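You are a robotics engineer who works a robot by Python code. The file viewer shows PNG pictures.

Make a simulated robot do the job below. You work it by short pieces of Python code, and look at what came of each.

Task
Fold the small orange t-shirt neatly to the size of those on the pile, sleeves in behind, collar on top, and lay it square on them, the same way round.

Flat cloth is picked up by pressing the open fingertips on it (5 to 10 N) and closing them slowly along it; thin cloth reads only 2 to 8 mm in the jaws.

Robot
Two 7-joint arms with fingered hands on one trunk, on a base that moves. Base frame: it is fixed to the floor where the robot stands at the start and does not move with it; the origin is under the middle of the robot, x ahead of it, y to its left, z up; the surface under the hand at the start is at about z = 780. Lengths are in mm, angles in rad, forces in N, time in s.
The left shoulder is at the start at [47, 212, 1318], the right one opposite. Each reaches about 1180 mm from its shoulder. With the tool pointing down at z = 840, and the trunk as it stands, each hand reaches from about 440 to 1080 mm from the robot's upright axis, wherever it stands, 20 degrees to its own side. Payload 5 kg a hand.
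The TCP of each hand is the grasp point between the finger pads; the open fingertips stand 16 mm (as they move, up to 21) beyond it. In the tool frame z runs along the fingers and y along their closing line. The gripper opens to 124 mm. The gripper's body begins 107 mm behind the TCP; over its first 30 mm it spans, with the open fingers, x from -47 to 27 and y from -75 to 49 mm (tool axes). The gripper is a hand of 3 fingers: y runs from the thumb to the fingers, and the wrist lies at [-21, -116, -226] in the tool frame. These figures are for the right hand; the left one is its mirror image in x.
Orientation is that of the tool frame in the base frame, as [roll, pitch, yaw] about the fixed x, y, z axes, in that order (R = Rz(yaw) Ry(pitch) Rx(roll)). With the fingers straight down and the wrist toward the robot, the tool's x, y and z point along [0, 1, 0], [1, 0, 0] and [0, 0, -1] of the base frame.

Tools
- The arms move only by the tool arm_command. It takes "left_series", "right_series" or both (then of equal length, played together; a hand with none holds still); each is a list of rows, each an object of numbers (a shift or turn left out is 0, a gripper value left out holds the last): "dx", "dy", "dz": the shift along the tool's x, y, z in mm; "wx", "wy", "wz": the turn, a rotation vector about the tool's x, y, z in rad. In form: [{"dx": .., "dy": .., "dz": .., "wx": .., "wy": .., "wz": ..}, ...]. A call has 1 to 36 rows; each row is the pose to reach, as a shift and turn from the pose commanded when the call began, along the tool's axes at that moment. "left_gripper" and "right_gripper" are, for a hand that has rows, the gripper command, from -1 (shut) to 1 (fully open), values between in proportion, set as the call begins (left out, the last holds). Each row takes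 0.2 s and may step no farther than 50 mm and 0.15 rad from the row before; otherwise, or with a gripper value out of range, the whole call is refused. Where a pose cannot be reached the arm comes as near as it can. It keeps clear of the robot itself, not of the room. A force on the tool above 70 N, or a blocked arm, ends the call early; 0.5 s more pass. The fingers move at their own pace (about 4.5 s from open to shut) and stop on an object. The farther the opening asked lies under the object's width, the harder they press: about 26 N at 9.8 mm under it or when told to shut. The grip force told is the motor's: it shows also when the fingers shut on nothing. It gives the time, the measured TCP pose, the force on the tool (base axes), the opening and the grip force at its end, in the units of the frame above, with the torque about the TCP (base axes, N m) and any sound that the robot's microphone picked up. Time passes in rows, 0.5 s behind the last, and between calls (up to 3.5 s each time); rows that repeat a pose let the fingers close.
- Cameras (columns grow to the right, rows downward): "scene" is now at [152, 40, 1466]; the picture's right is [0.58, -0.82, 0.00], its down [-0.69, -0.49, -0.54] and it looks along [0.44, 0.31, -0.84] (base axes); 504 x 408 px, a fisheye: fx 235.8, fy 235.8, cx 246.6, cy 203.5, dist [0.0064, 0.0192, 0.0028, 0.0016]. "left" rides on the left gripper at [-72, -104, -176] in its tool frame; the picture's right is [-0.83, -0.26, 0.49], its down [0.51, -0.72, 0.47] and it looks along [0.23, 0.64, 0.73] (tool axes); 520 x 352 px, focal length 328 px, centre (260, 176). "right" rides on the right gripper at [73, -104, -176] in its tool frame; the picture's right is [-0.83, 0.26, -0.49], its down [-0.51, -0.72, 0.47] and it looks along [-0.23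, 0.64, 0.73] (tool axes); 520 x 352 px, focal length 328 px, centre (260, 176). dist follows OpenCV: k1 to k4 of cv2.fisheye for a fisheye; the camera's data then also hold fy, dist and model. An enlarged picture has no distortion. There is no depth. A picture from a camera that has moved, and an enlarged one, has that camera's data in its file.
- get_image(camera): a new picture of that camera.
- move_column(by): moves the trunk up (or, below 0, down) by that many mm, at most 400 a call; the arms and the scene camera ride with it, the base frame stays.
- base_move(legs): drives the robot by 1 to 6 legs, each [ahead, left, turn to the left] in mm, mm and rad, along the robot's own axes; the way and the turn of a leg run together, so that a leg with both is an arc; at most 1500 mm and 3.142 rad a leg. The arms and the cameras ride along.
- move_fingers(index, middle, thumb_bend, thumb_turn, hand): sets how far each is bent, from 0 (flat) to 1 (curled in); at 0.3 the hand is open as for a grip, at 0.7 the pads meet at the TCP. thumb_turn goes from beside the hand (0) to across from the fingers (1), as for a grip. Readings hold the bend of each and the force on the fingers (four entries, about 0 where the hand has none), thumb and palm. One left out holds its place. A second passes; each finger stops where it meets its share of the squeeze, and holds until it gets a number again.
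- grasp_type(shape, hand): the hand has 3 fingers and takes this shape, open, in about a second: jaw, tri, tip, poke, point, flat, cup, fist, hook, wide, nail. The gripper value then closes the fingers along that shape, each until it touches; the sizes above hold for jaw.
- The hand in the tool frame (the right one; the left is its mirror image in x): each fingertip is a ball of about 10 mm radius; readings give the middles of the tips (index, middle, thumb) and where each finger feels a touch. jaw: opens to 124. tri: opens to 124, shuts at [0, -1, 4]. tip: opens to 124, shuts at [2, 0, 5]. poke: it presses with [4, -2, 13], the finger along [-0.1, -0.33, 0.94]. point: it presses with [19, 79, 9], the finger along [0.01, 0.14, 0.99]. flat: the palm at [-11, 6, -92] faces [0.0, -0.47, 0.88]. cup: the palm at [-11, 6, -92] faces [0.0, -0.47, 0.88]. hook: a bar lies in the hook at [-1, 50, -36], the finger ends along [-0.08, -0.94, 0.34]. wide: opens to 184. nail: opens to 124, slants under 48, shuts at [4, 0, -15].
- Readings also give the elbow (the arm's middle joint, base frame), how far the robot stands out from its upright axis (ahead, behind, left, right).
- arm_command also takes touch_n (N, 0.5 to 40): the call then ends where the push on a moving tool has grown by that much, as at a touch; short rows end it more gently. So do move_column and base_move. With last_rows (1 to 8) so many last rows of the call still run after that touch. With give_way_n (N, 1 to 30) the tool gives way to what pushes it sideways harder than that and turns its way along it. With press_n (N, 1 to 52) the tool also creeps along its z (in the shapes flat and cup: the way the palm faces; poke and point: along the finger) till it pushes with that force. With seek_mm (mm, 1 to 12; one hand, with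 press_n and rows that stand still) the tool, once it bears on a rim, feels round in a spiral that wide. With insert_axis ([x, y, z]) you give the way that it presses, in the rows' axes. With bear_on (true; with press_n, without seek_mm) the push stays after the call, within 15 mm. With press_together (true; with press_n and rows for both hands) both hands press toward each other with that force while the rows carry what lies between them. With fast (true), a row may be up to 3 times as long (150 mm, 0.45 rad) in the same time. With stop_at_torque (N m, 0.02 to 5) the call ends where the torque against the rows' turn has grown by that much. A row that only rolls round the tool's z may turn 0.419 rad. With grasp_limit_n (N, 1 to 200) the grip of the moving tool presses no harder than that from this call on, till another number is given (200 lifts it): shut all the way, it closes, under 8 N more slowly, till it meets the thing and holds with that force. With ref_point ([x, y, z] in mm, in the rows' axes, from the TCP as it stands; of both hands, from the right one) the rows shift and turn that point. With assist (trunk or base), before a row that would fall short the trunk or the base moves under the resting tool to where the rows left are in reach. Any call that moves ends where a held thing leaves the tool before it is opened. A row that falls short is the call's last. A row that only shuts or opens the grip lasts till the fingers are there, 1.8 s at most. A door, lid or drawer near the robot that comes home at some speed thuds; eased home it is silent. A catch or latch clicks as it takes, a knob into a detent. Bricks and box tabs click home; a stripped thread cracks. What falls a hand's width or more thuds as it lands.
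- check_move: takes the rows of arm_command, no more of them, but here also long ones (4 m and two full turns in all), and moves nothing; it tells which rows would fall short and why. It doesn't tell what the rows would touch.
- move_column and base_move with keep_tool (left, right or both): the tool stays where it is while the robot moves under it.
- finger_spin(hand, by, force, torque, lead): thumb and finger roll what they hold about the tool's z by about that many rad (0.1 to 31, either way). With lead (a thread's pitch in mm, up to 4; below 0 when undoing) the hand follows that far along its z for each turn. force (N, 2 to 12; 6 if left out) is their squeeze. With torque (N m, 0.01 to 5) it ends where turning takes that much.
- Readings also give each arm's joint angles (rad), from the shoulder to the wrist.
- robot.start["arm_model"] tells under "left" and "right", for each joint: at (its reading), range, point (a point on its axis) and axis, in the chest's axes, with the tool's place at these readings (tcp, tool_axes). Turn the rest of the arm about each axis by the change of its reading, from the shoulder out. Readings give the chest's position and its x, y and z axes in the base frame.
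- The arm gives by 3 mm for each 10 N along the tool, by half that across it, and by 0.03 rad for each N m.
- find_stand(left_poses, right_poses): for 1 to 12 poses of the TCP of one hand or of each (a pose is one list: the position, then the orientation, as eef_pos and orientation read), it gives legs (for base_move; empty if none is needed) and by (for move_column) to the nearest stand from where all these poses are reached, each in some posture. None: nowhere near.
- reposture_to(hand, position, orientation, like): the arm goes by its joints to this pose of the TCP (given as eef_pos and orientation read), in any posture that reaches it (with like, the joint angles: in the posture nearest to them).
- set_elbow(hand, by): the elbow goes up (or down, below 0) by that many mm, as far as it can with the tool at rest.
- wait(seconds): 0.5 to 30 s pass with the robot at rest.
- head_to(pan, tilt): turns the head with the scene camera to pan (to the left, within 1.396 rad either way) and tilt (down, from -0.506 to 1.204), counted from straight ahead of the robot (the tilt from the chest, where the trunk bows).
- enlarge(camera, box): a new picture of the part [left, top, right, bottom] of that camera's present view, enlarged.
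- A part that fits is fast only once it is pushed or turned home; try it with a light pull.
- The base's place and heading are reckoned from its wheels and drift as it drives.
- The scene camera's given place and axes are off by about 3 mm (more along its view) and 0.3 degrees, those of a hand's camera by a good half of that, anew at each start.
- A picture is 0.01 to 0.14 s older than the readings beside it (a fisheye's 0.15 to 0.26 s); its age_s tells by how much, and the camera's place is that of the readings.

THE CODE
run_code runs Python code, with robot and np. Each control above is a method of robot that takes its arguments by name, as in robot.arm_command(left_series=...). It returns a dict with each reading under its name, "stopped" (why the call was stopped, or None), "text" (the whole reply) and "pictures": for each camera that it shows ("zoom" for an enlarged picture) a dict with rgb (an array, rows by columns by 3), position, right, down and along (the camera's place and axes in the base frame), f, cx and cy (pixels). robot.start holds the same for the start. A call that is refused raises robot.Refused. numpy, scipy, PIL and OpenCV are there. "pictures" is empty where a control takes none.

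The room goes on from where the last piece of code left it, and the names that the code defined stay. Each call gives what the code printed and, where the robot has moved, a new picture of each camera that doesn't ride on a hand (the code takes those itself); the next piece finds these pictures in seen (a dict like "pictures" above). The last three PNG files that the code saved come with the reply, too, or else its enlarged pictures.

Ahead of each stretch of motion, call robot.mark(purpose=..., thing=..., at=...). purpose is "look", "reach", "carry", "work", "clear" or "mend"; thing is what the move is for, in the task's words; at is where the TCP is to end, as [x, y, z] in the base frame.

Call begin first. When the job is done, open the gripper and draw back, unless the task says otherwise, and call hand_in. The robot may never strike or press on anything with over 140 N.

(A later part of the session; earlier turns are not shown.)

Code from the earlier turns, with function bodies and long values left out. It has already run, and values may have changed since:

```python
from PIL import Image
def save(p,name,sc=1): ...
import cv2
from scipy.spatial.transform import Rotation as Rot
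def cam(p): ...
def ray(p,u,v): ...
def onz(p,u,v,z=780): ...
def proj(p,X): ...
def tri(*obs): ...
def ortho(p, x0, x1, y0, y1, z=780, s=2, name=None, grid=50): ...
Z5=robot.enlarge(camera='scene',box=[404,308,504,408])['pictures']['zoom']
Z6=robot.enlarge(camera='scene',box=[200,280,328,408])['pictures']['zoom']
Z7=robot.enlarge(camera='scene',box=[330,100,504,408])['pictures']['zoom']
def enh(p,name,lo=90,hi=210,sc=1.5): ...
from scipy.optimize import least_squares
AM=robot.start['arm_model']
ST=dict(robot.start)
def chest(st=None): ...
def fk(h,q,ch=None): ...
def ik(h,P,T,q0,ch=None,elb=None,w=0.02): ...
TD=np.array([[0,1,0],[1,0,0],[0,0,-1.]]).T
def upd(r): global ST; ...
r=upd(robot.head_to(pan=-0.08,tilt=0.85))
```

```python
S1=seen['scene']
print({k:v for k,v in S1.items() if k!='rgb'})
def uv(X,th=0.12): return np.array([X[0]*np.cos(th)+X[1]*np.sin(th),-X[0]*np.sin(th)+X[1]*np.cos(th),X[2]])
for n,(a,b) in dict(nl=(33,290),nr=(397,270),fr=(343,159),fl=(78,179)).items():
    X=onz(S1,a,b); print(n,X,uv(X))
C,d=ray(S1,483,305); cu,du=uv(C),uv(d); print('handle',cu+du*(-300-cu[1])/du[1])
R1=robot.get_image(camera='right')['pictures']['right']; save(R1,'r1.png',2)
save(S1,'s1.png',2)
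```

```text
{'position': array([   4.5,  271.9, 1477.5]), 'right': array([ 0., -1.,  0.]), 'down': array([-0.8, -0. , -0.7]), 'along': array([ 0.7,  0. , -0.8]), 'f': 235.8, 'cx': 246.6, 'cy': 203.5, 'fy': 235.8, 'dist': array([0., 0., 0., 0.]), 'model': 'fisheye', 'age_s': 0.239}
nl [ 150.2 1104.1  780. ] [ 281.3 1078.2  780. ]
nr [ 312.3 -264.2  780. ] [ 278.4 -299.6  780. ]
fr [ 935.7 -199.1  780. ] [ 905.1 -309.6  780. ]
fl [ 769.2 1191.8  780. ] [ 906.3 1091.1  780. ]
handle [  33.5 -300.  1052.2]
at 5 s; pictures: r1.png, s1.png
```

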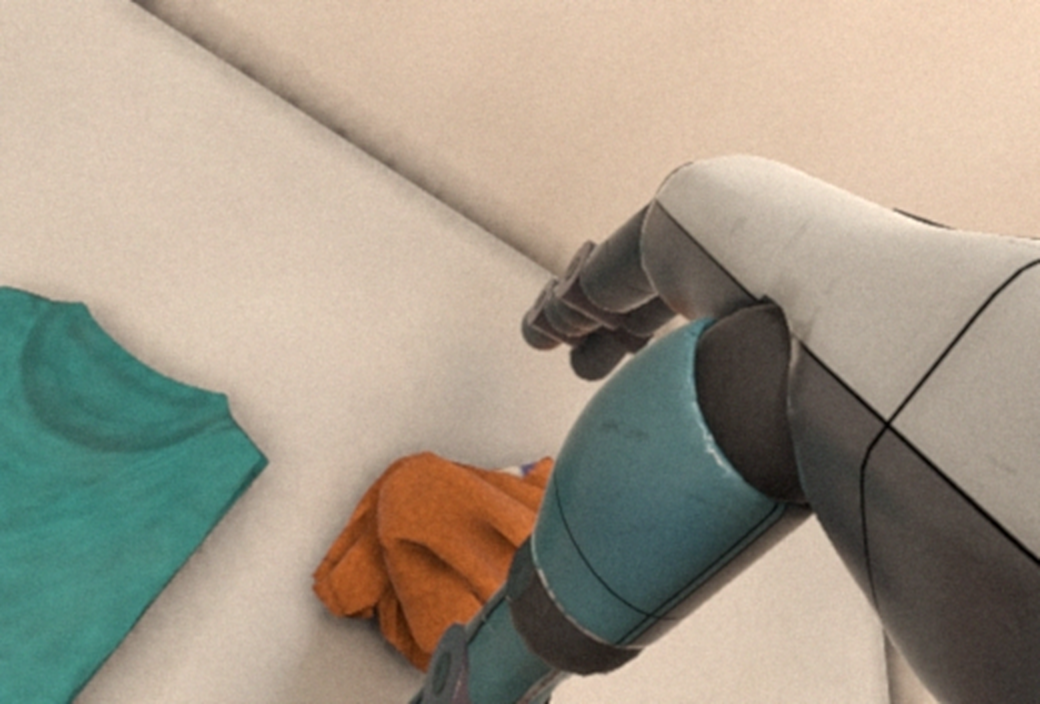

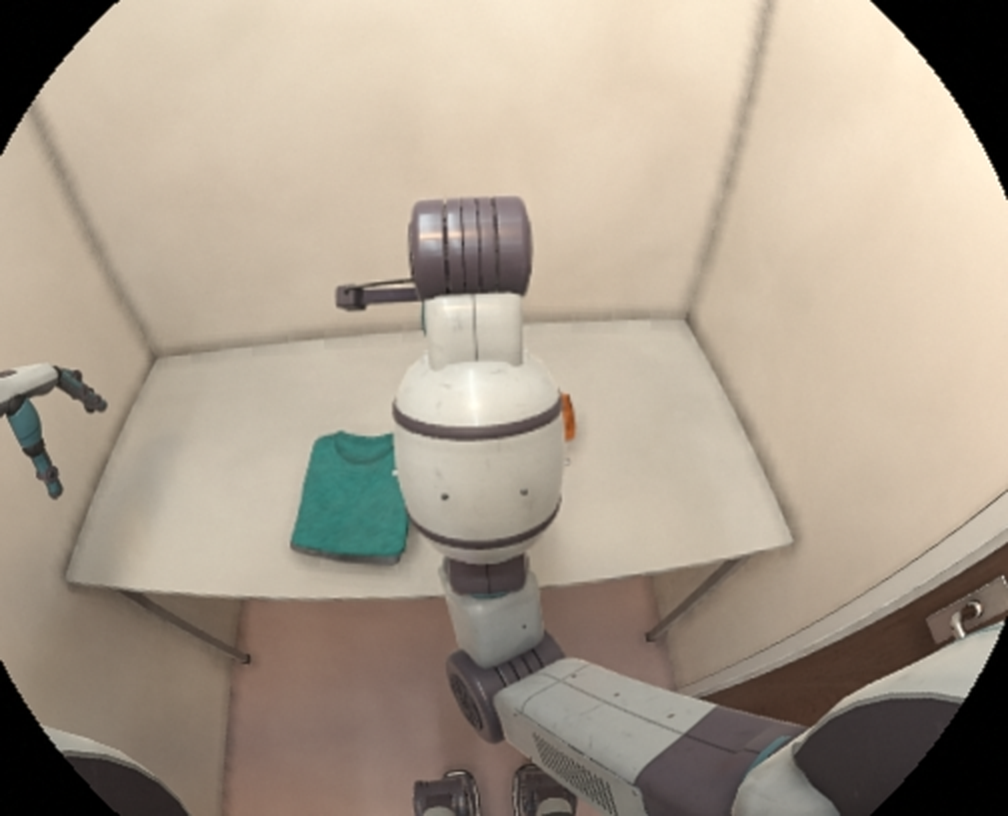

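```python
TH=0.118
W=Rot.from_euler('z',TH).as_matrix()   # table frame -> base
def toT(p):
    q=dict(p)
    for k in('position','right','down','along'): q[k]=W.T@np.array(p[k],float)
    return q
def img(c): return toT(robot.get_image(camera=c)['pictures'][c])
def zoom(c,box): return toT(robot.enlarge(camera=c,box=[int(round(b)) for b in box])['pictures']['zoom'])
def pose(h):
    return W.T@np.array(ST[h+'_eef_pos'],float), W.T@Rot.from_euler('xyz',ST[h+'_orientation']).as_matrix()
def chestT():
    c,R=chest(); return W.T@c, W.T@R
def ori(yaw=0,pitch=0,roll=0):
    # fingers down; yaw about z (deg, left +); pitch>0: fingers point forward; roll>0: fingers point to the left
    return Rot.from_euler('z',yaw,degrees=True).as_matrix()@Rot.from_euler('x',roll,degrees=True).as_matrix()@Rot.from_euler('y',-pitch,degrees=True).as_matrix()@TD
CMD={h:pose(h) for h in('left','right')}
def sync(*hs):
    for h in hs or('left','right'): CMD[h]=pose(h)
def rows_of(h,ps):
    P0,T0=CMD[h]; out=[]
    for P,T in ps:
        d=T0.T@(np.asarray(P,float)-P0); w=Rot.from_matrix(T0.T@T).as_rotvec()
        out.append(dict(dx=float(d[0]),dy=float(d[1]),dz=float(d[2]),wx=float(w[0]),wy=float(w[1]),wz=float(w[2])))
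    return out
from scipy.spatial.transform import Slerp
from scipy.interpolate import PchipInterpolator
def path(h,wps,n=None,step=35,astep=0.11,ease=True,lin=False):
    P0,T0=CMD[h]; Ps=[P0];Ts=[T0]
    for w in wps:
        if isinstance(w,tuple): Ps.append(np.array(w[0],float));Ts.append(w[1] if w[1] is not None else Ts[-1])
        else: Ps.append(np.array(w,float));Ts.append(Ts[-1])
    seg=[max(np.linalg.norm(Ps[i+1]-Ps[i])/step,np.linalg.norm(Rot.from_matrix(Ts[i].T@Ts[i+1]).as_rotvec())/astep,1e-3) for i in range(len(Ps)-1)]
    s=np.r_[0,np.cumsum(seg)]
    if n is None: n=max(1,int(np.ceil(s[-1]))+(1 if ease else 0))
    t=np.arange(1,n+1)/n
    if ease: t=0.7*t+0.3*(3*t**2-2*t**3)
    t=np.clip(t*s[-1],0,s[-1])
    pp=np.stack([np.interp(t,s,np.array(Ps)[:,k]) for k in range(3)],1) if lin or len(Ps)<3 else PchipInterpolator(s,np.array(Ps))(t)
    rr=Slerp(s,Rot.from_matrix(np.array(Ts)))(t).as_matrix()
    return list(zip(pp,rr))
def show(r=None):
    if r is not None: print('t',r.get('time'),'stopped',r.get('stopped'), '|', [l for l in r['text'].split('\n') if not l.startswith(('left_','right_','time','trunk','robot x','stands','chest','head'))])
    for h in('left','right'):
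        P,T=pose(h); print(h,'P',P,'cmd',CMD[h][0],'aerr',round(float(np.linalg.norm(Rot.from_matrix(T.T@CMD[h][1]).as_rotvec())),3),'w',ST[h+'_width'],'gf',ST[h+'_gripper_force'],'F',W.T@np.array(ST[h+'_force']),'elb',W.T@np.array(ST[h+'_elbow']),'q',ST[h+'_joint angles'])
def run(L=None,R=None,gl=None,gr=None,check=False,quiet=False,**kw):
    a={}
    if L is not None and R is not None:
        n=max(len(L),len(R)); L=L+[L[-1]]*(n-len(L)); R=R+[R[-1]]*(n-len(R))
    if L is not None: a['left_series']=rows_of('left',L)
    if R is not None: a['right_series']=rows_of('right',R)
    if check:
        print(robot.check_move(**a)['text']); return
    if gl is not None: a['left_gripper']=gl
    if gr is not None: a['right_gripper']=gr
    r=upd(robot.arm_command(**a,**kw))
    for h,S in(('left',L),('right',R)):
        if S is not None:
            CMD[h]=(np.array(S[-1][0],float),S[-1][1])
            if r['stopped'] or kw.get('press_n') or kw.get('touch_n') or np.linalg.norm(pose(h)[0]-CMD[h][0])>1.0: sync(h)
    if not quiet: show(r)
    return r
def both(wl,wr,**k):
    n=max(len(path('left',wl,**k)),len(path('right',wr,**k)))
    return dict(L=path('left',wl,n=n,**k),R=path('right',wr,n=n,**k))
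def mark(p,at,thing='small orange t-shirt'):
    robot.mark(purpose=p,thing=thing,at=[float(x) for x in W@np.array(at,float)])
def gv(w): return float(np.clip(w/62-1,-1,1))
def predict(h,ps):
    q=np.array(ST[h+'_joint angles']);ch=chestT()
    for i,(P,T) in enumerate(ps):
        q,e,a,pts=ik(h,P,T,q,ch)
        if i%4==0 or i==len(ps)-1: print(h,i,P,np.round(q,2).tolist(),round(e,1),'elb',pts[3])
show()
B=both([([470,520,1020],ori(-15))],[([500,20,990],ori(10))])
run(**B,check=True); predict('right',B['R']); predict('left',B['L'])
```

```text
left P [ 367.4  809.2 1080.2] cmd [ 367.4  809.2 1080.2] aerr 0.0 w 123.8 gf 0.1 F [ 0.1  0.2 -0.1] elb [-123.2  904.8 1081.1] q [0.038, 1.002, 0.67, 2.203, 1.101, -1.497, 0.229]
right P [ 465.2  278.6 1075.1] cmd [ 465.2  278.6 1075.1] aerr 0.0 w 123.8 gf 0.1 F [-0.1  0.  -0.1] elb [112.9 246.3 923.9] q [0.728, -0.372, -0.286, 2.204, -0.464, -2.004, 0.0]
every row is in reach
left fingertips at the last pose, as now bent (base frame): [[475.0, 553.0, 1016.0], [479.0, 578.0, 1015.0], [334.0, 582.0, 1018.0]]
right fingertips at the last pose, as now bent (base frame): [[560.0, 108.0, 986.0], [568.0, 84.0, 985.0], [425.0, 58.0, 988.0]]
right 0 [ 468.   258.3 1068.4] [0.72, -0.35, -0.24, 2.22, -0.42, -2.0, -0.03] 0.0 elb [113.3 235.1 919.2]
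right 4 [ 482.6  149.3 1032.5] [0.71, -0.23, -0.01, 2.24, -0.18, -1.96, -0.2] 0.0 elb [114.3 173.8 898.8]
right 8 [497.3  40.3 996.7] [0.71, -0.11, 0.21, 2.18, 0.05, -1.92, -0.35] 0.0 elb [116.1 109.4 888.2]
right 9 [500.  20. 990.] [0.71, -0.09, 0.25, 2.16, 0.09, -1.91, -0.38] 0.0 elb [116.6  97.1 887.3]
left 0 [ 375.5  786.5 1075.5] [0.06, 1.02, 0.61, 2.22, 1.09, -1.48, 0.27] 0.0 elb [-115.6  907.6 1086. ]
left 4 [ 418.7  664.6 1050.1] [0.36, 1.08, 0.14, 2.28, 0.99, -1.43, 0.45] 0.0 elb [ -40.2  912.7 1098.6]
left 8 [ 462.   542.7 1024.7] [0.7, 0.87, -0.26, 2.26, 0.82, -1.54, 0.48] 0.0 elb [  62.8  848.2 1038. ]
left 9 [ 470.  520. 1020.] [0.74, 0.83, -0.31, 2.25, 0.79, -1.55, 0.48] 0.0 elb [  80.   832.8 1028.6]
at 5 s; pictures: scene
```

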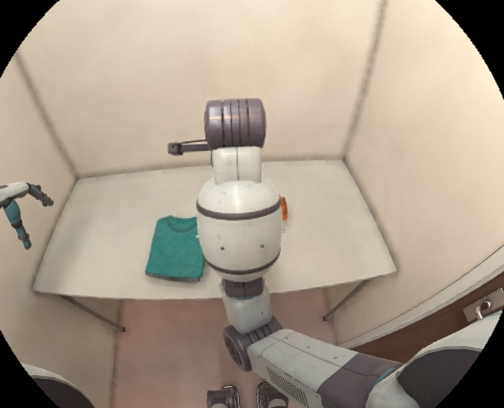

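```python
HC={'left':([-72,-104,-176],[[-0.83,-0.26,0.49],[0.51,-0.72,0.47],[0.23,0.64,0.73]]),'right':([73,-104,-176],[[-0.83,0.26,-0.49],[-0.51,-0.72,0.47],[-0.23,0.64,0.73]])}
def handcam(h,P,T):
    p,ax=HC[h]; ax=np.array(ax)
    return dict(position=np.array(P)+T@np.array(p),right=T@ax[0],down=T@ax[1],along=T@ax[2],f=328,cx=260,cy=176)
pts=np.array([[581,188,820],[480,188,800],[680,188,800],[581,80,800],[581,290,800]],float)
for h,P,T in [('right',[500,20,990],ori(10)),('right',[480,-10,930],ori(10)),('right',[450,0,930],ori(0)),('right',[470,-20,930],ori(15)),('left',[470,520,1020],ori(-15)),('left',[470,430,950],ori(-15)),('left',[470,450,950],ori(-25))]:
    print(h,P,proj(handcam(h,P,T),pts).round().tolist())
```

```text
right [500, 20, 990] [[101.0, 149.0], [23.0, 219.0], [152.0, 116.0], [173.0, 214.0], [25.0, 101.0]]
right [480, -10, 930] [[99.0, 88.0], [11.0, 155.0], [154.0, 64.0], [178.0, 164.0], [15.0, 36.0]]
right [450, 0, 930] [[88.0, 84.0], [16.0, 163.0], [133.0, 52.0], [177.0, 150.0], [-12.0, 38.0]]
right [470, -20, 930] [[118.0, 77.0], [31.0, 132.0], [172.0, 61.0], [187.0, 155.0], [46.0, 26.0]]
left [470, 520, 1020] [[489.0, 58.0], [575.0, 100.0], [428.0, 46.0], [554.0, 10.0], [429.0, 123.0]]
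left [470, 430, 950] [[429.0, 68.0], [517.0, 119.0], [371.0, 54.0], [502.0, 15.0], [365.0, 140.0]]
left [470, 450, 950] [[397.0, 58.0], [484.0, 90.0], [341.0, 55.0], [452.0, 6.0], [349.0, 131.0]]
at 5 s; pictures: none, as the robot has not moved
```

```python
mark('reach',[500,20,990])
B=both([([480,490,1020],ori(-25))],[([500,20,990],ori(18))])
run(**B)
S2=img('scene'); 
def zat(c,X,half,name=None,sc=2,base=None):
    b=base or img(c); u,v=proj(b,X)
    Hh,Ww=b['rgb'].shape[:2]
    u=np.clip(u,half,Ww-half); v=np.clip(v,half,Hh-half)
    z=zoom(c,[u-half,v-half,u+half,v+half])
    if name: save(z,name,sc)
    return z
A1=zat('scene',[581,188,820],40,'a1.png')
A2=zat('right',[581,188,820],100,'a2.png')
A3=zat('left',[581,188,820],100,'a3.png')
```

```text
t 7.5 stopped None | ["left joints allow a turn about the tool's z of: [3.665, -0.873]", "right joints allow a turn about the tool's z of: [1.92, -3.665]"]
left P [ 480.7  489.5 1020.2] cmd [ 480.  490. 1020.] aerr 0.004 w 123.8 gf 0.2 F [ 0.5 -0.1  0.2] elb [ 102.9  834.7 1044.8] q [0.829, 0.843, -0.412, 2.199, 0.887, -1.482, 0.368]
right P [500.4  19.7 990.2] cmd [500.  20. 990.] aerr 0.006 w 123.8 gf 0.0 F [-0.1 -0.2 -0.2] elb [  86.2 -104.1  906. ] q [0.663, 0.356, 0.002, 2.129, 0.55, -1.768, -0.035]
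at 7 s; pictures: scene, a1.png, a2.png, a3.png
```

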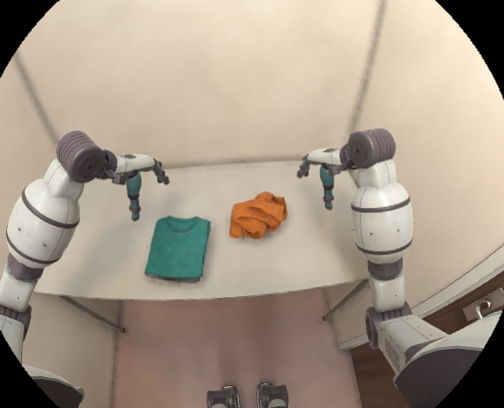

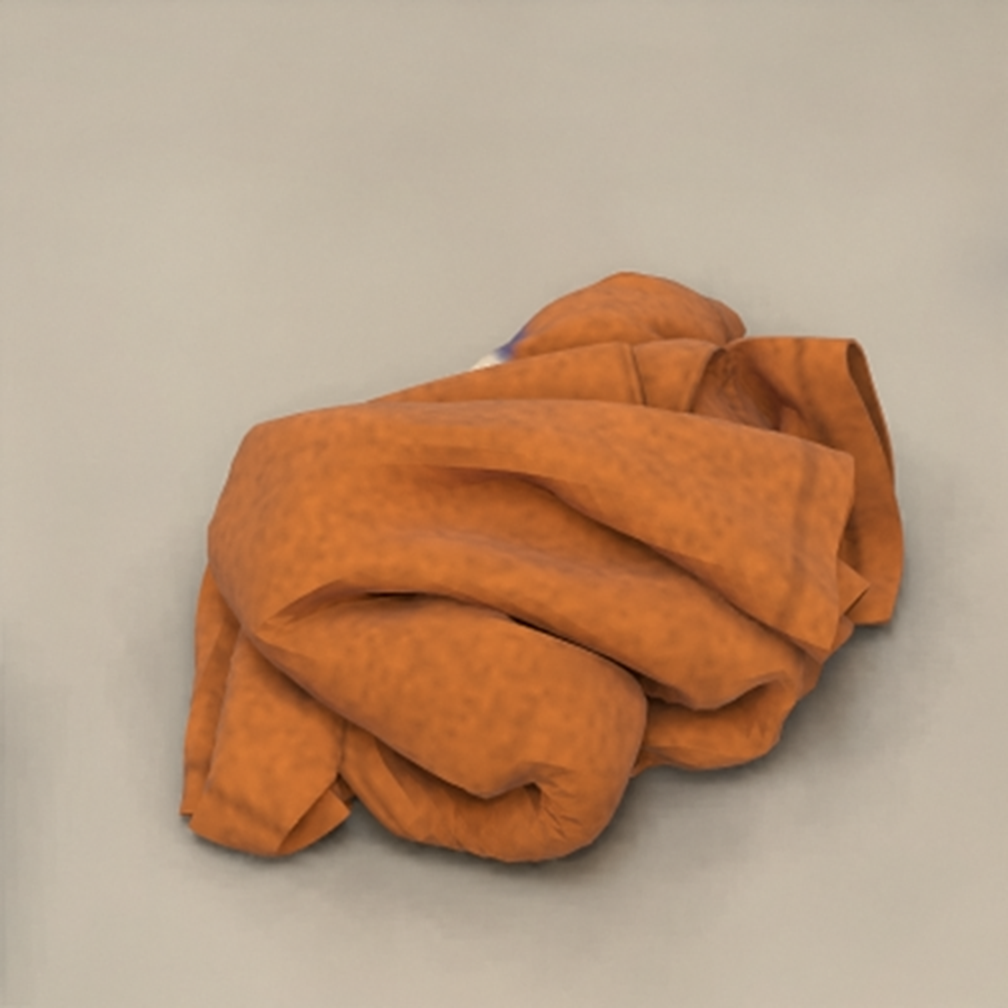

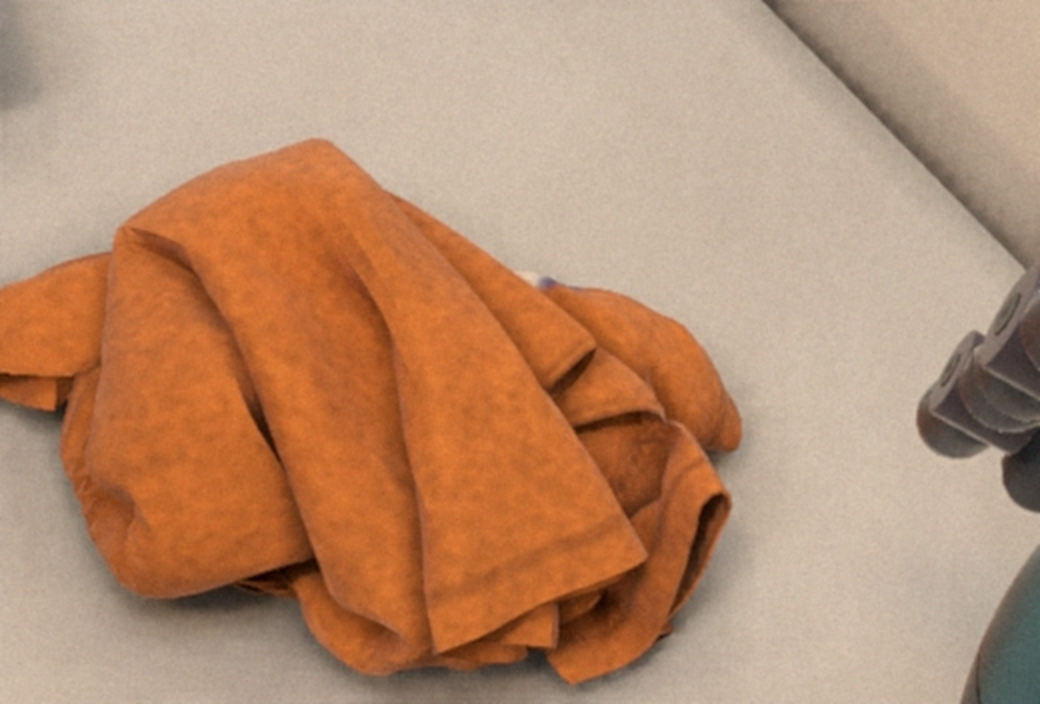

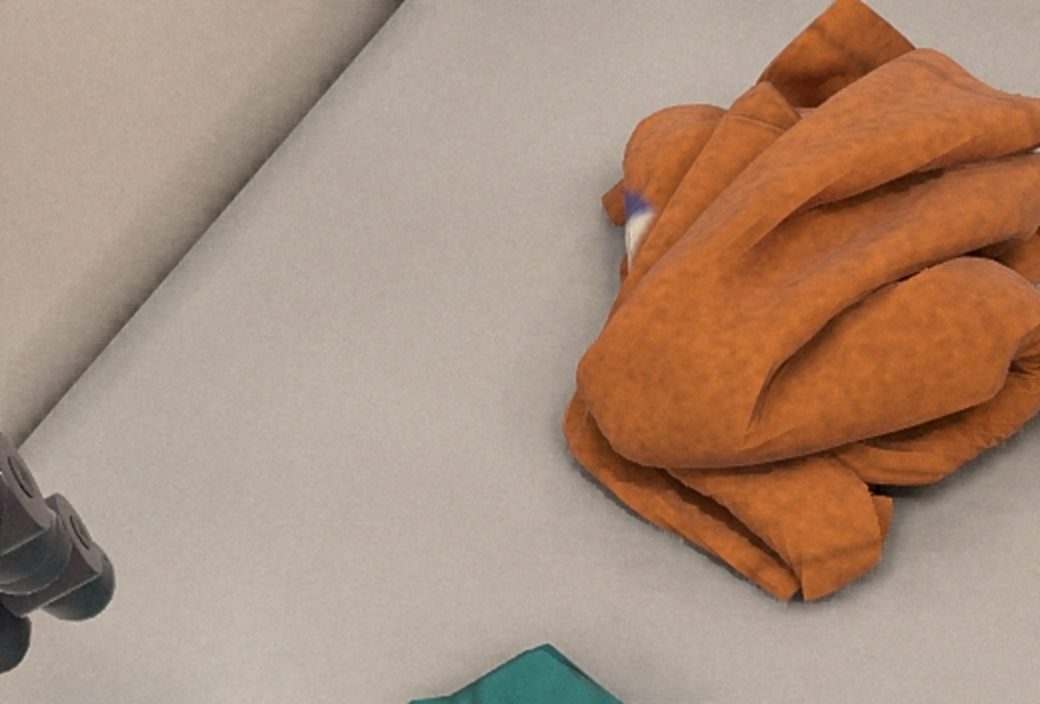

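```python
R2=img('right'); L2=img('left')
X,e=tri((A2,646/2,556/2),(A1,853/2,457/2)); print('top corner far',X,e)
X2,e=tri((A2,434/2,653/2),(A1,826/2,660/2)); print('top corner near',X2,e)
print('loop top',tri((A2,727/2,495/2),(A1,853/2,341/2)))
print('loop bottom',tri((A2,572/2,684/2),(A1,891/2,622/2)))
print('left corner',tri((A3,800/2,600/2),(A1,186/2,820/2)))
print('band',tri((A2,595/2,348/2),(A1,630/2,343/2),(A3,727/2,111/2)))
print('peak',tri((A2,322/2,140/2),(A1,252/2,428/2)))
B1=zat('right',[590,110,820],45,'b1.png',2)
B2=zat('right',[550,110,810],35,'b2.png',2)
B3=zat('left',[510,270,800],50,'b3.png',2)
```

```text
top corner far [569.3  87.7 840.6] [0.8615026836976553, 0.8615026836975644]
top corner near [504.3 107.2 831.9] [0.8712728404351302, 0.8712728404350841]
loop top (array([595.8,  84.1, 859.7]), [0.3424948490957994, 0.34249484909566325])
loop bottom (array([542.6,  76.3, 795.3]), [0.8275231068204224, 0.8275231068203877])
left corner (array([494.2, 286.9, 789.6]), [1.1225625620885173, 1.1225625620885336])
band (array([603.1, 148.7, 855.8]), [0.5551469796285484, 1.4049849530751104, 0.8747537043439847])
peak (array([593.1, 259.9, 843.5]), [0.11056864169038842, 0.11056864169033649])
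at 7 s; pictures: b1.png, b2.png, b3.png
```

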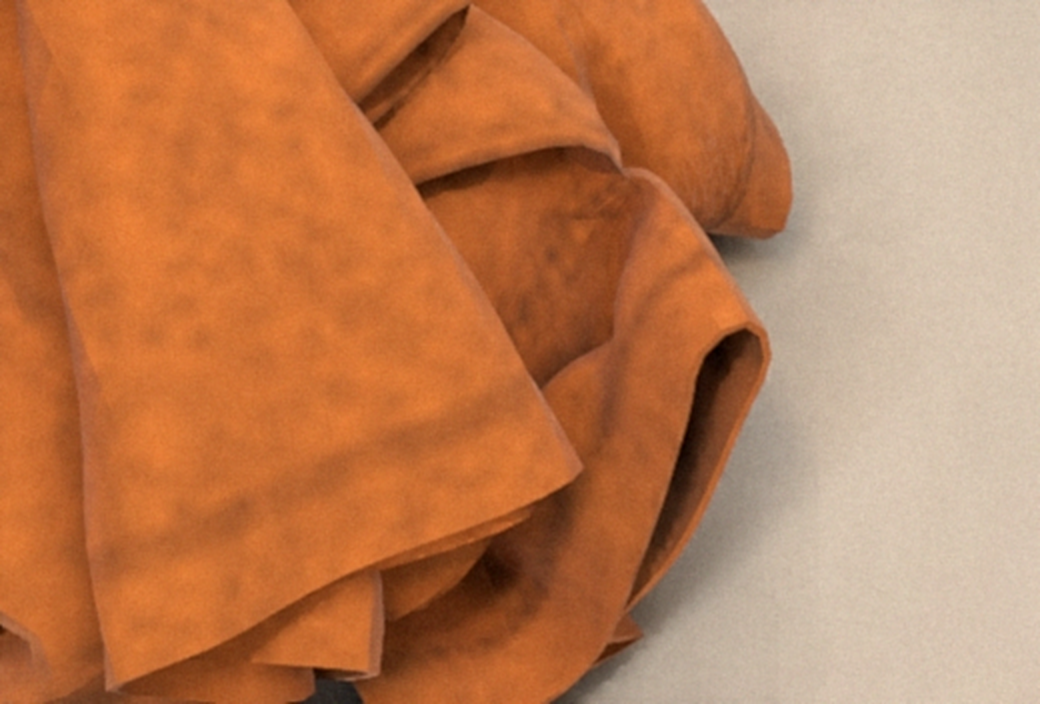

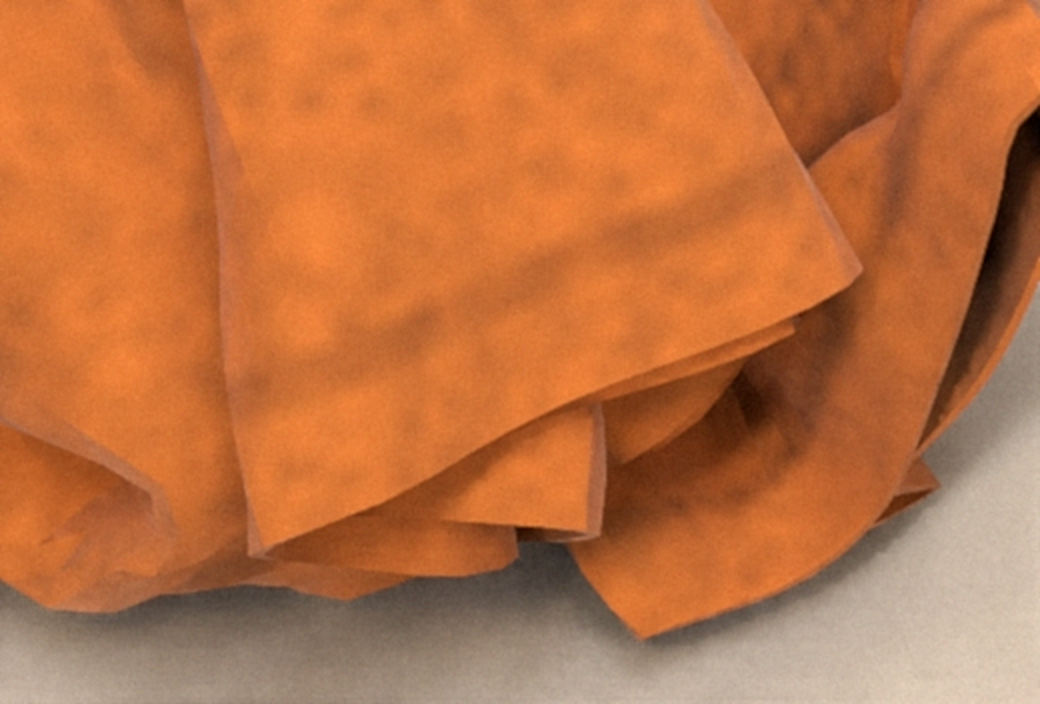

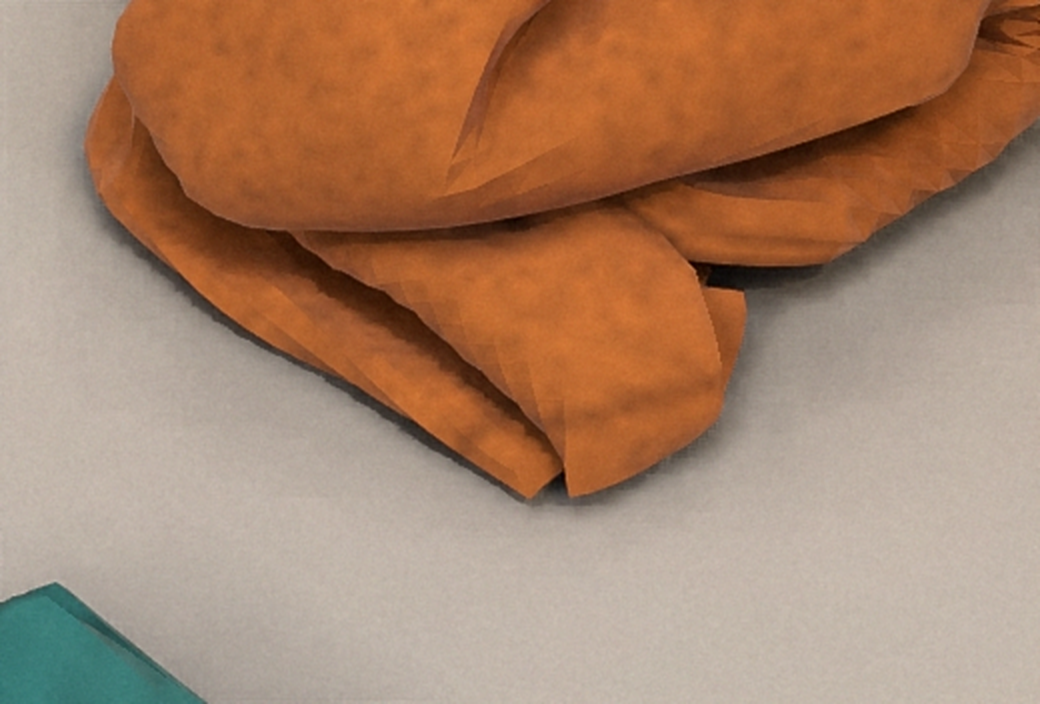

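```python
def T2(*o): 
    X,e=tri(*[(p,u/2,v/2) for p,u,v in o]); return X,np.round(e,1).tolist()
print('ridge out',T2((B1,755,328),(A1,853,341),(A3,845,-5)))
print('ridge in',T2((B1,640,170),(A1,735,342),(A3,760,78)))
print('top corner',T2((B1,581,467),(A1,853,457)))
print('low corner',T2((B2,645,638),(A1,891,622)))
print('left sl c1',T2((B3,570,496),(A1,191,826)))
print('left sl c2',T2((B3,530,498),(A1,181,812)))
print('left sl c3',T2((B3,745,292),(A1,351,812)))
print('left sl c4',T2((B3,698,268),(A1,338,773)))
print('left sl c5',T2((B3,720,410),(A1,279,848)))
C1=zat('scene',[580,85,830],16,'c1.png',2)
C2=zat('scene',[510,270,800],16,'c2.png',2)
C3=zat('left',[600,110,840],35,'c3.png',2)
```

```text
ridge out (array([598.6,  84.5, 854.2]), [1.1, 2.5, 2.7])
ridge in (array([613.4, 115.7, 841.4]), [1.1, 2.2, 2.5])
top corner (array([569.8,  87.6, 840.2]), [1.0, 1.0])
low corner (array([542.5,  76.3, 795.4]), [0.7, 0.7])
left sl c1 (array([493.3, 285.5, 787.9]), [1.0, 1.0])
left sl c2 (array([498.9, 288.2, 786.7]), [1.1, 1.1])
left sl c3 (array([490.1, 240.5, 793.1]), [1.2, 1.2])
left sl c4 (array([496.3, 243.9, 802.5]), [2.0, 2.0])
left sl c5 (array([482.1, 261.4, 790.4]), [1.1, 1.1])
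at 7 s; pictures: c1.png, c2.png, c3.png
```

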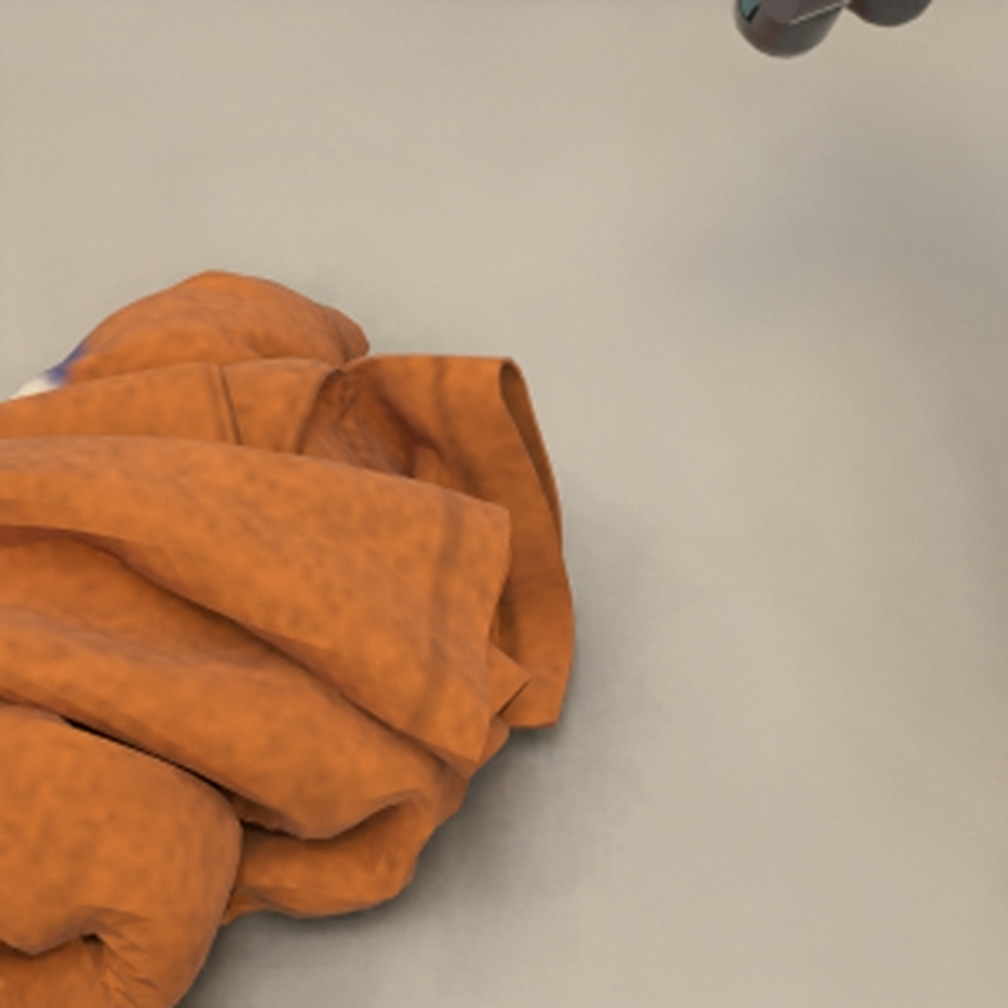

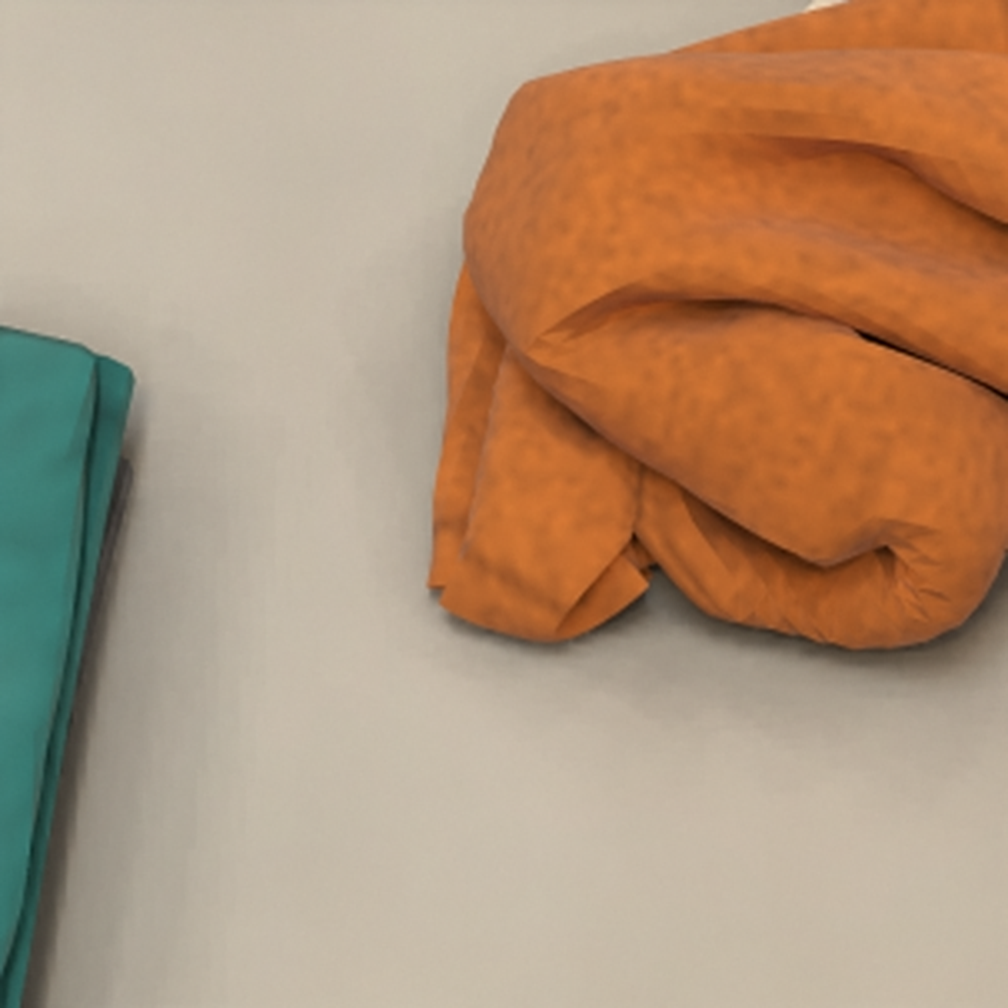

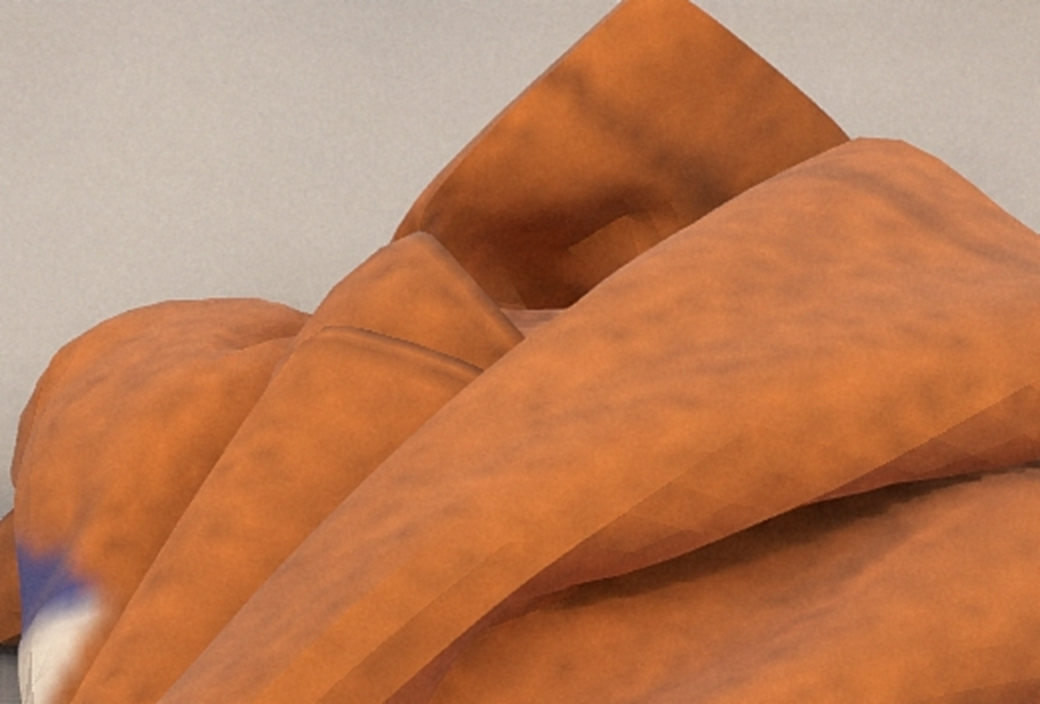

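```python
print(T2((B3,447,193),(A1,255,635)))
OL=ori(15); OR=ori(-10)
B=both([([490,330,920],ori(5)),([497,272,850],OL)],[([590,80,945],ori(-5)),([607,92,895],OR)],step=22)
run(**B,check=True); print(len(B['L']))
mark('reach',[607,92,840])
r=run(**B,gl=gv(46),gr=gv(32))
print(ST['left_fingertips'],ST['right_fingertips'])
```

```text
(array([525.3, 263.8, 832. ]), [1.0, 1.0])
every row is in reach
left fingertips at the last pose, as now bent (base frame): [[531.0, 347.0, 846.0], [523.0, 371.0, 845.0], [395.0, 302.0, 848.0]]
right fingertips at the last pose, as now bent (base frame): [[664.0, 168.0, 891.0], [663.0, 143.0, 890.0], [520.0, 167.0, 893.0]]
14
t 10.8 stopped None | ["left joints allow a turn about the tool's z of: [4.014, -1.047]", "right joints allow a turn about the tool's z of: [0.175, -3.84]"]
left P [497.3 271.7 849.4] cmd [497. 272. 850.] aerr 0.006 w 45.8 gf 0.1 F [-0.1  0.3  0.5] elb [148.1 603.8 915.9] q [0.805, 0.304, -0.834, 1.958, -0.016, -1.758, 1.084]
right P [606.9  91.8 895.1] cmd [607.  92. 895.] aerr 0.003 w 32.6 gf 0.1 F [0.  0.1 0.3] elb [123.9 -25.8 898.8] q [0.735, 0.206, -0.248, 1.843, 0.04, -1.592, 0.421]
[[-7.5, 33.1, 4.7], [14.4, 33.3, 4.2], [-0.7, -34.1, 4.1]] [[8.3, 26.2, 4.8], [-14.7, 27.5, 4.2], [0.2, -26.3, 3.0]]
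at 11 s; pictures: scene
```

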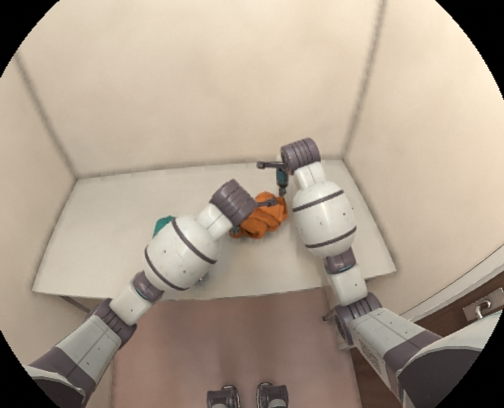

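```python
def tips(h,P=None,T=None):
    if P is None: P,T=pose(h)
    return np.array([P+T@np.array(t) for t in ST[h+'_fingertips']])
def draw(p,Xs,name,sc=2,rad=10,col=(0,255,0)):
    im=np.array(Image.fromarray(p['rgb'].astype(np.uint8)).resize((p['rgb'].shape[1]*sc,p['rgb'].shape[0]*sc),Image.LANCZOS))
    for X in Xs:
        u,v=proj(p,X); d=(np.array(X)-p['position'])@p['along']
        cv2.circle(im,(int(u*sc),int(v*sc)),max(2,int(rad*p['f']/d*sc)),col,1,cv2.LINE_AA)
    Image.fromarray(im).save(name)
D1=zat('right',[605,92,860],80); draw(D1,list(tips('right'))+list(tips('right',np.array([607,92,840.]),OR)),'d1.png')
D2=zat('left',[497,272,810],80); draw(D2,list(tips('left'))+list(tips('left',np.array([497,272,797.]),OL)),'d2.png')
D3=zat('scene',[600,92,860],22); draw(D3,list(tips('right'))+list(tips('right',np.array([607,92,840.]),OR)),'d3.png')
```

```text
at 11 s; pictures: d1.png, d2.png, d3.png
```

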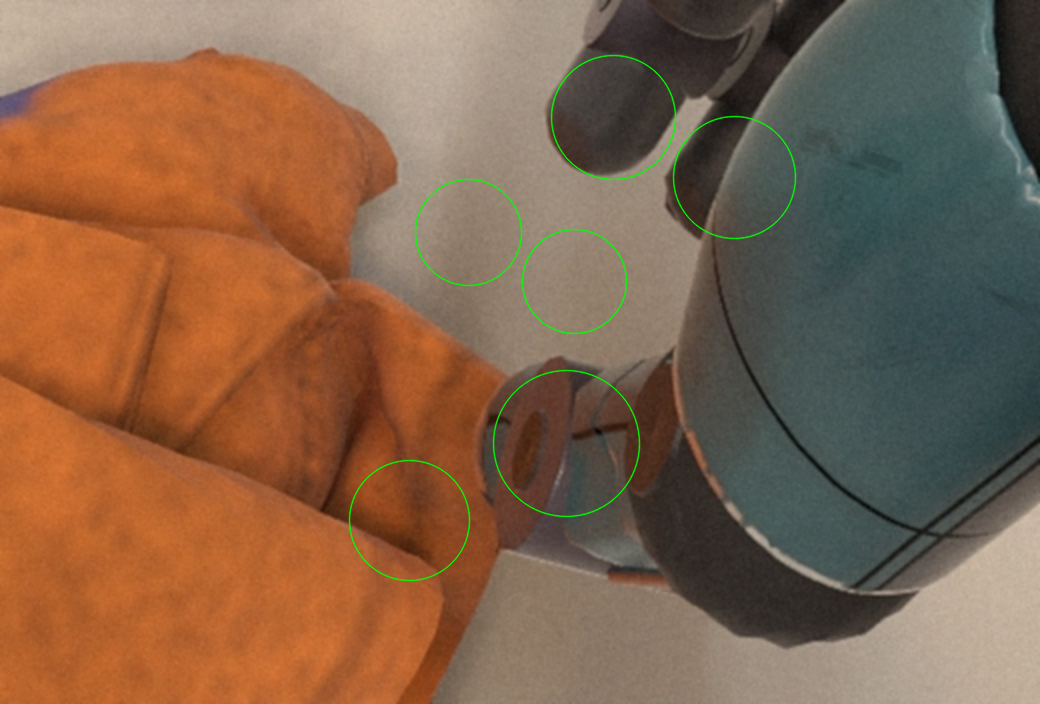

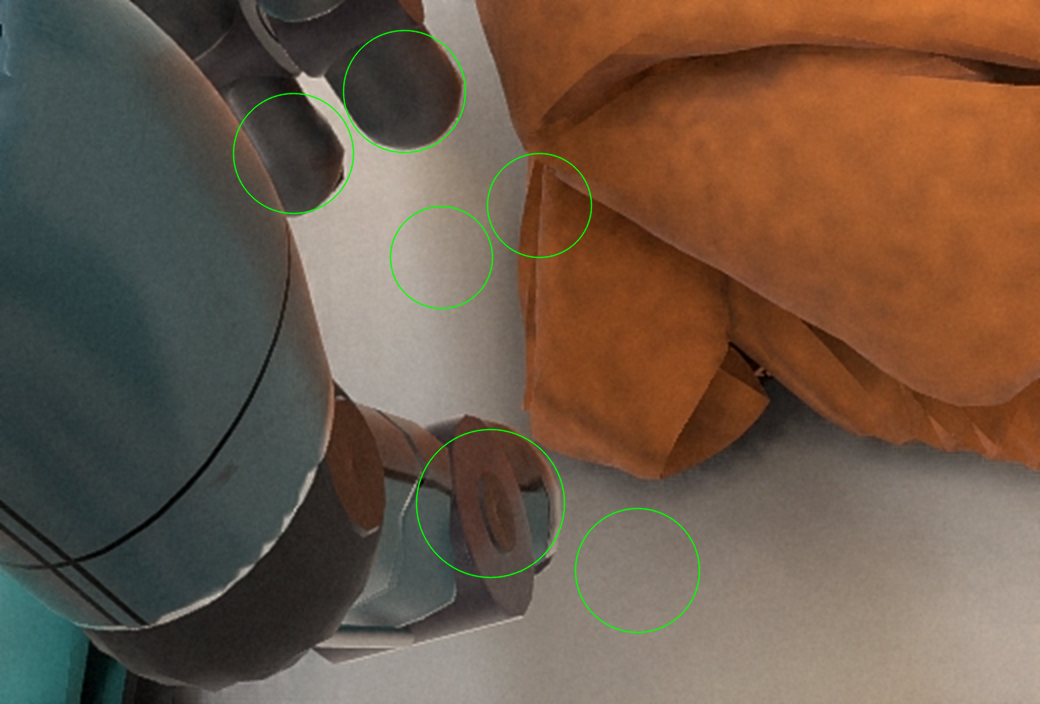

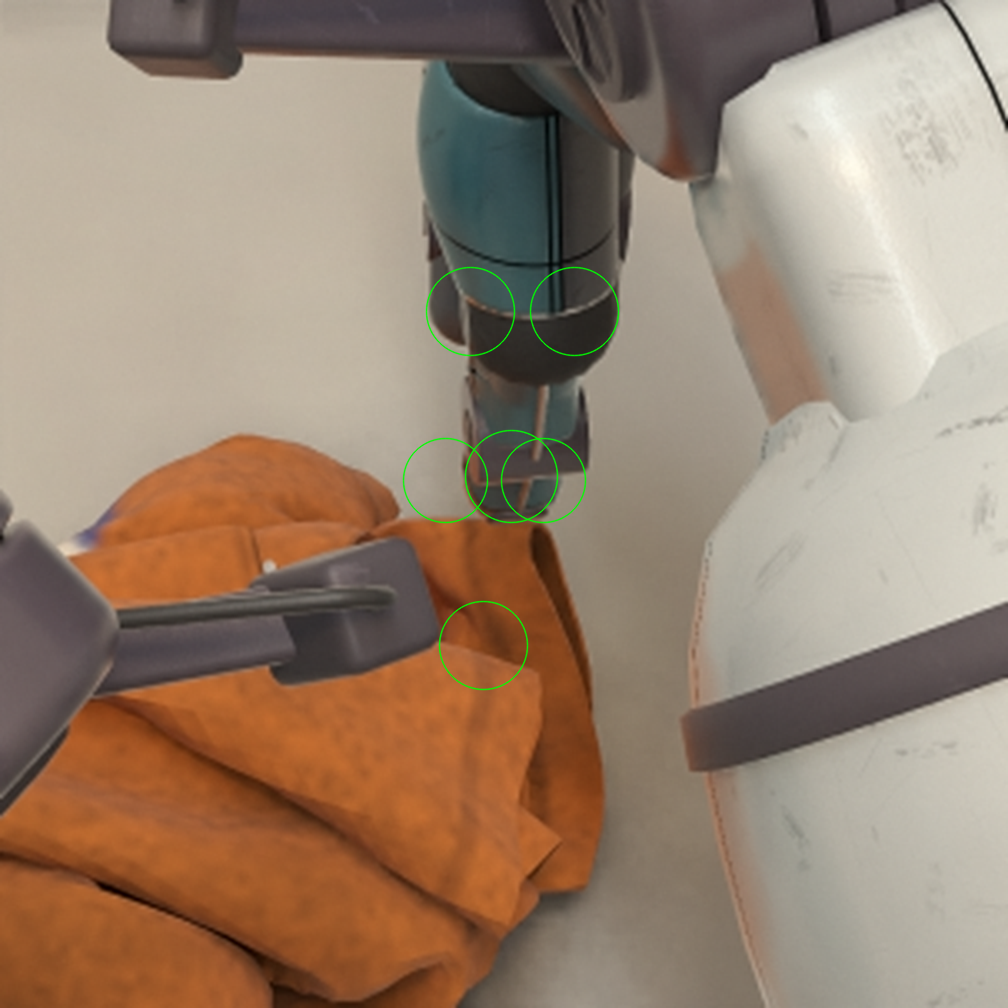

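```python
OL=ori(20)
B=both([([490,276,822],OL),([494,271,806],OL)],[([607,93,860],OR),([607,94,840],OR)],step=12)
r=run(**B)
r=run(L=path('left',[[494,271,786]],step=3,ease=False),touch_n=4)
print(ST['left_finger forces'])
```

```text
t 12.5 stopped None | ["left joints allow a turn about the tool's z of: [4.014, -0.873]", "right joints allow a turn about the tool's z of: [0.175, -3.84]"]
left P [494.3 271.  805.6] cmd [494. 271. 806.] aerr 0.003 w 45.8 gf 0.0 F [ 0.2 -0.   0.2] elb [131.2 596.7 904.8] q [0.761, 0.29, -0.857, 1.895, -0.086, -1.724, 1.176]
right P [607.   93.3 839.8] cmd [607.  94. 840.] aerr 0.003 w 32.6 gf 0.0 F [-0.1 -0.1  0.1] elb [100.9 -23.9 887.9] q [0.679, 0.202, -0.258, 1.782, 0.019, -1.482, 0.433]
t 14.3 stopped stopped in row 6 (left hand): the force on the tool changed by as much as was asked; the commanded pose now lies on the row's line, as far along as the tool got | ["left joints allow a turn about the tool's z of: [4.014, -0.873]", "stopped in row 6 (left hand): the force on the tool changed by as much as was asked; the commanded pose now lies on the row's line, as far along as the tool got"]
left P [494.2 270.7 794.8] cmd [494.2 270.7 794.8] aerr 0.0 w 46.1 gf 0.1 F [ 0.2 -0.   0.6] elb [126.2 597.  901.9] q [0.75, 0.29, -0.859, 1.881, -0.096, -1.7, 1.18]
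right P [607.1  94.2 840.4] cmd [607.  94. 840.] aerr 0.003 w 32.6 gf 0.0 F [0. 0. 0.] elb [100.9 -22.9 888.1] q [0.681, 0.201, -0.258, 1.782, 0.017, -1.482, 0.433]
[0.0, 0.0, 0.0, 0.0, 0.0, 0.0]
at 14 s; pictures: scene
```

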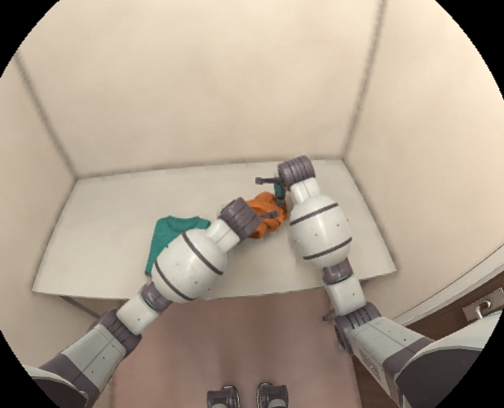

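```python
mark('work',[494,271,792])
Pl,Tl=CMD['left']
r=run(L=[(np.array([494,271,792.5]),OL)]*8,R=[CMD['right']]*8,gl=-1,gr=-1)
print(ST['left_finger forces'],ST['right_finger forces'],ST['left_fingertips'],ST['right_fingertips'])
D1=zat('right',pose('right')[0],80,'d1.png'); D2=zat('left',pose('left')[0],80,'d2.png')
```

```text
t 16.4 stopped None | ["left joints allow a turn about the tool's z of: [4.014, -0.873]", "right joints allow a turn about the tool's z of: [0.175, -3.84]"]
left P [494.7 272.  794.4] cmd [494.7 272.  794.4] aerr 0.0 w 0.0 gf 0.1 F [1.6 0.8 6. ] elb [126.2 597.  901.9] q [0.75, 0.29, -0.862, 1.88, -0.105, -1.7, 1.18]
right P [607.   94.2 840.7] cmd [607.  94. 840.] aerr 0.003 w 0.0 gf 25.8 F [ 0.1 -0.   0.1] elb [100.9 -22.9 888.1] q [0.681, 0.201, -0.258, 1.782, 0.019, -1.482, 0.433]
[0.1, 0.0, 0.0, 0.0, 0.1, 0.0] [0.0, 0.1, 0.0, 0.0, 0.0, 0.0] [[-8.9, 12.7, 5.7], [14.9, 4.1, 6.7], [0.0, -10.0, 3.9]] [[9.0, 5.0, 5.6], [-16.5, 2.2, 4.9], [-1.1, -11.9, 6.2]]
at 17 s; pictures: scene, d1.png, d2.png
```

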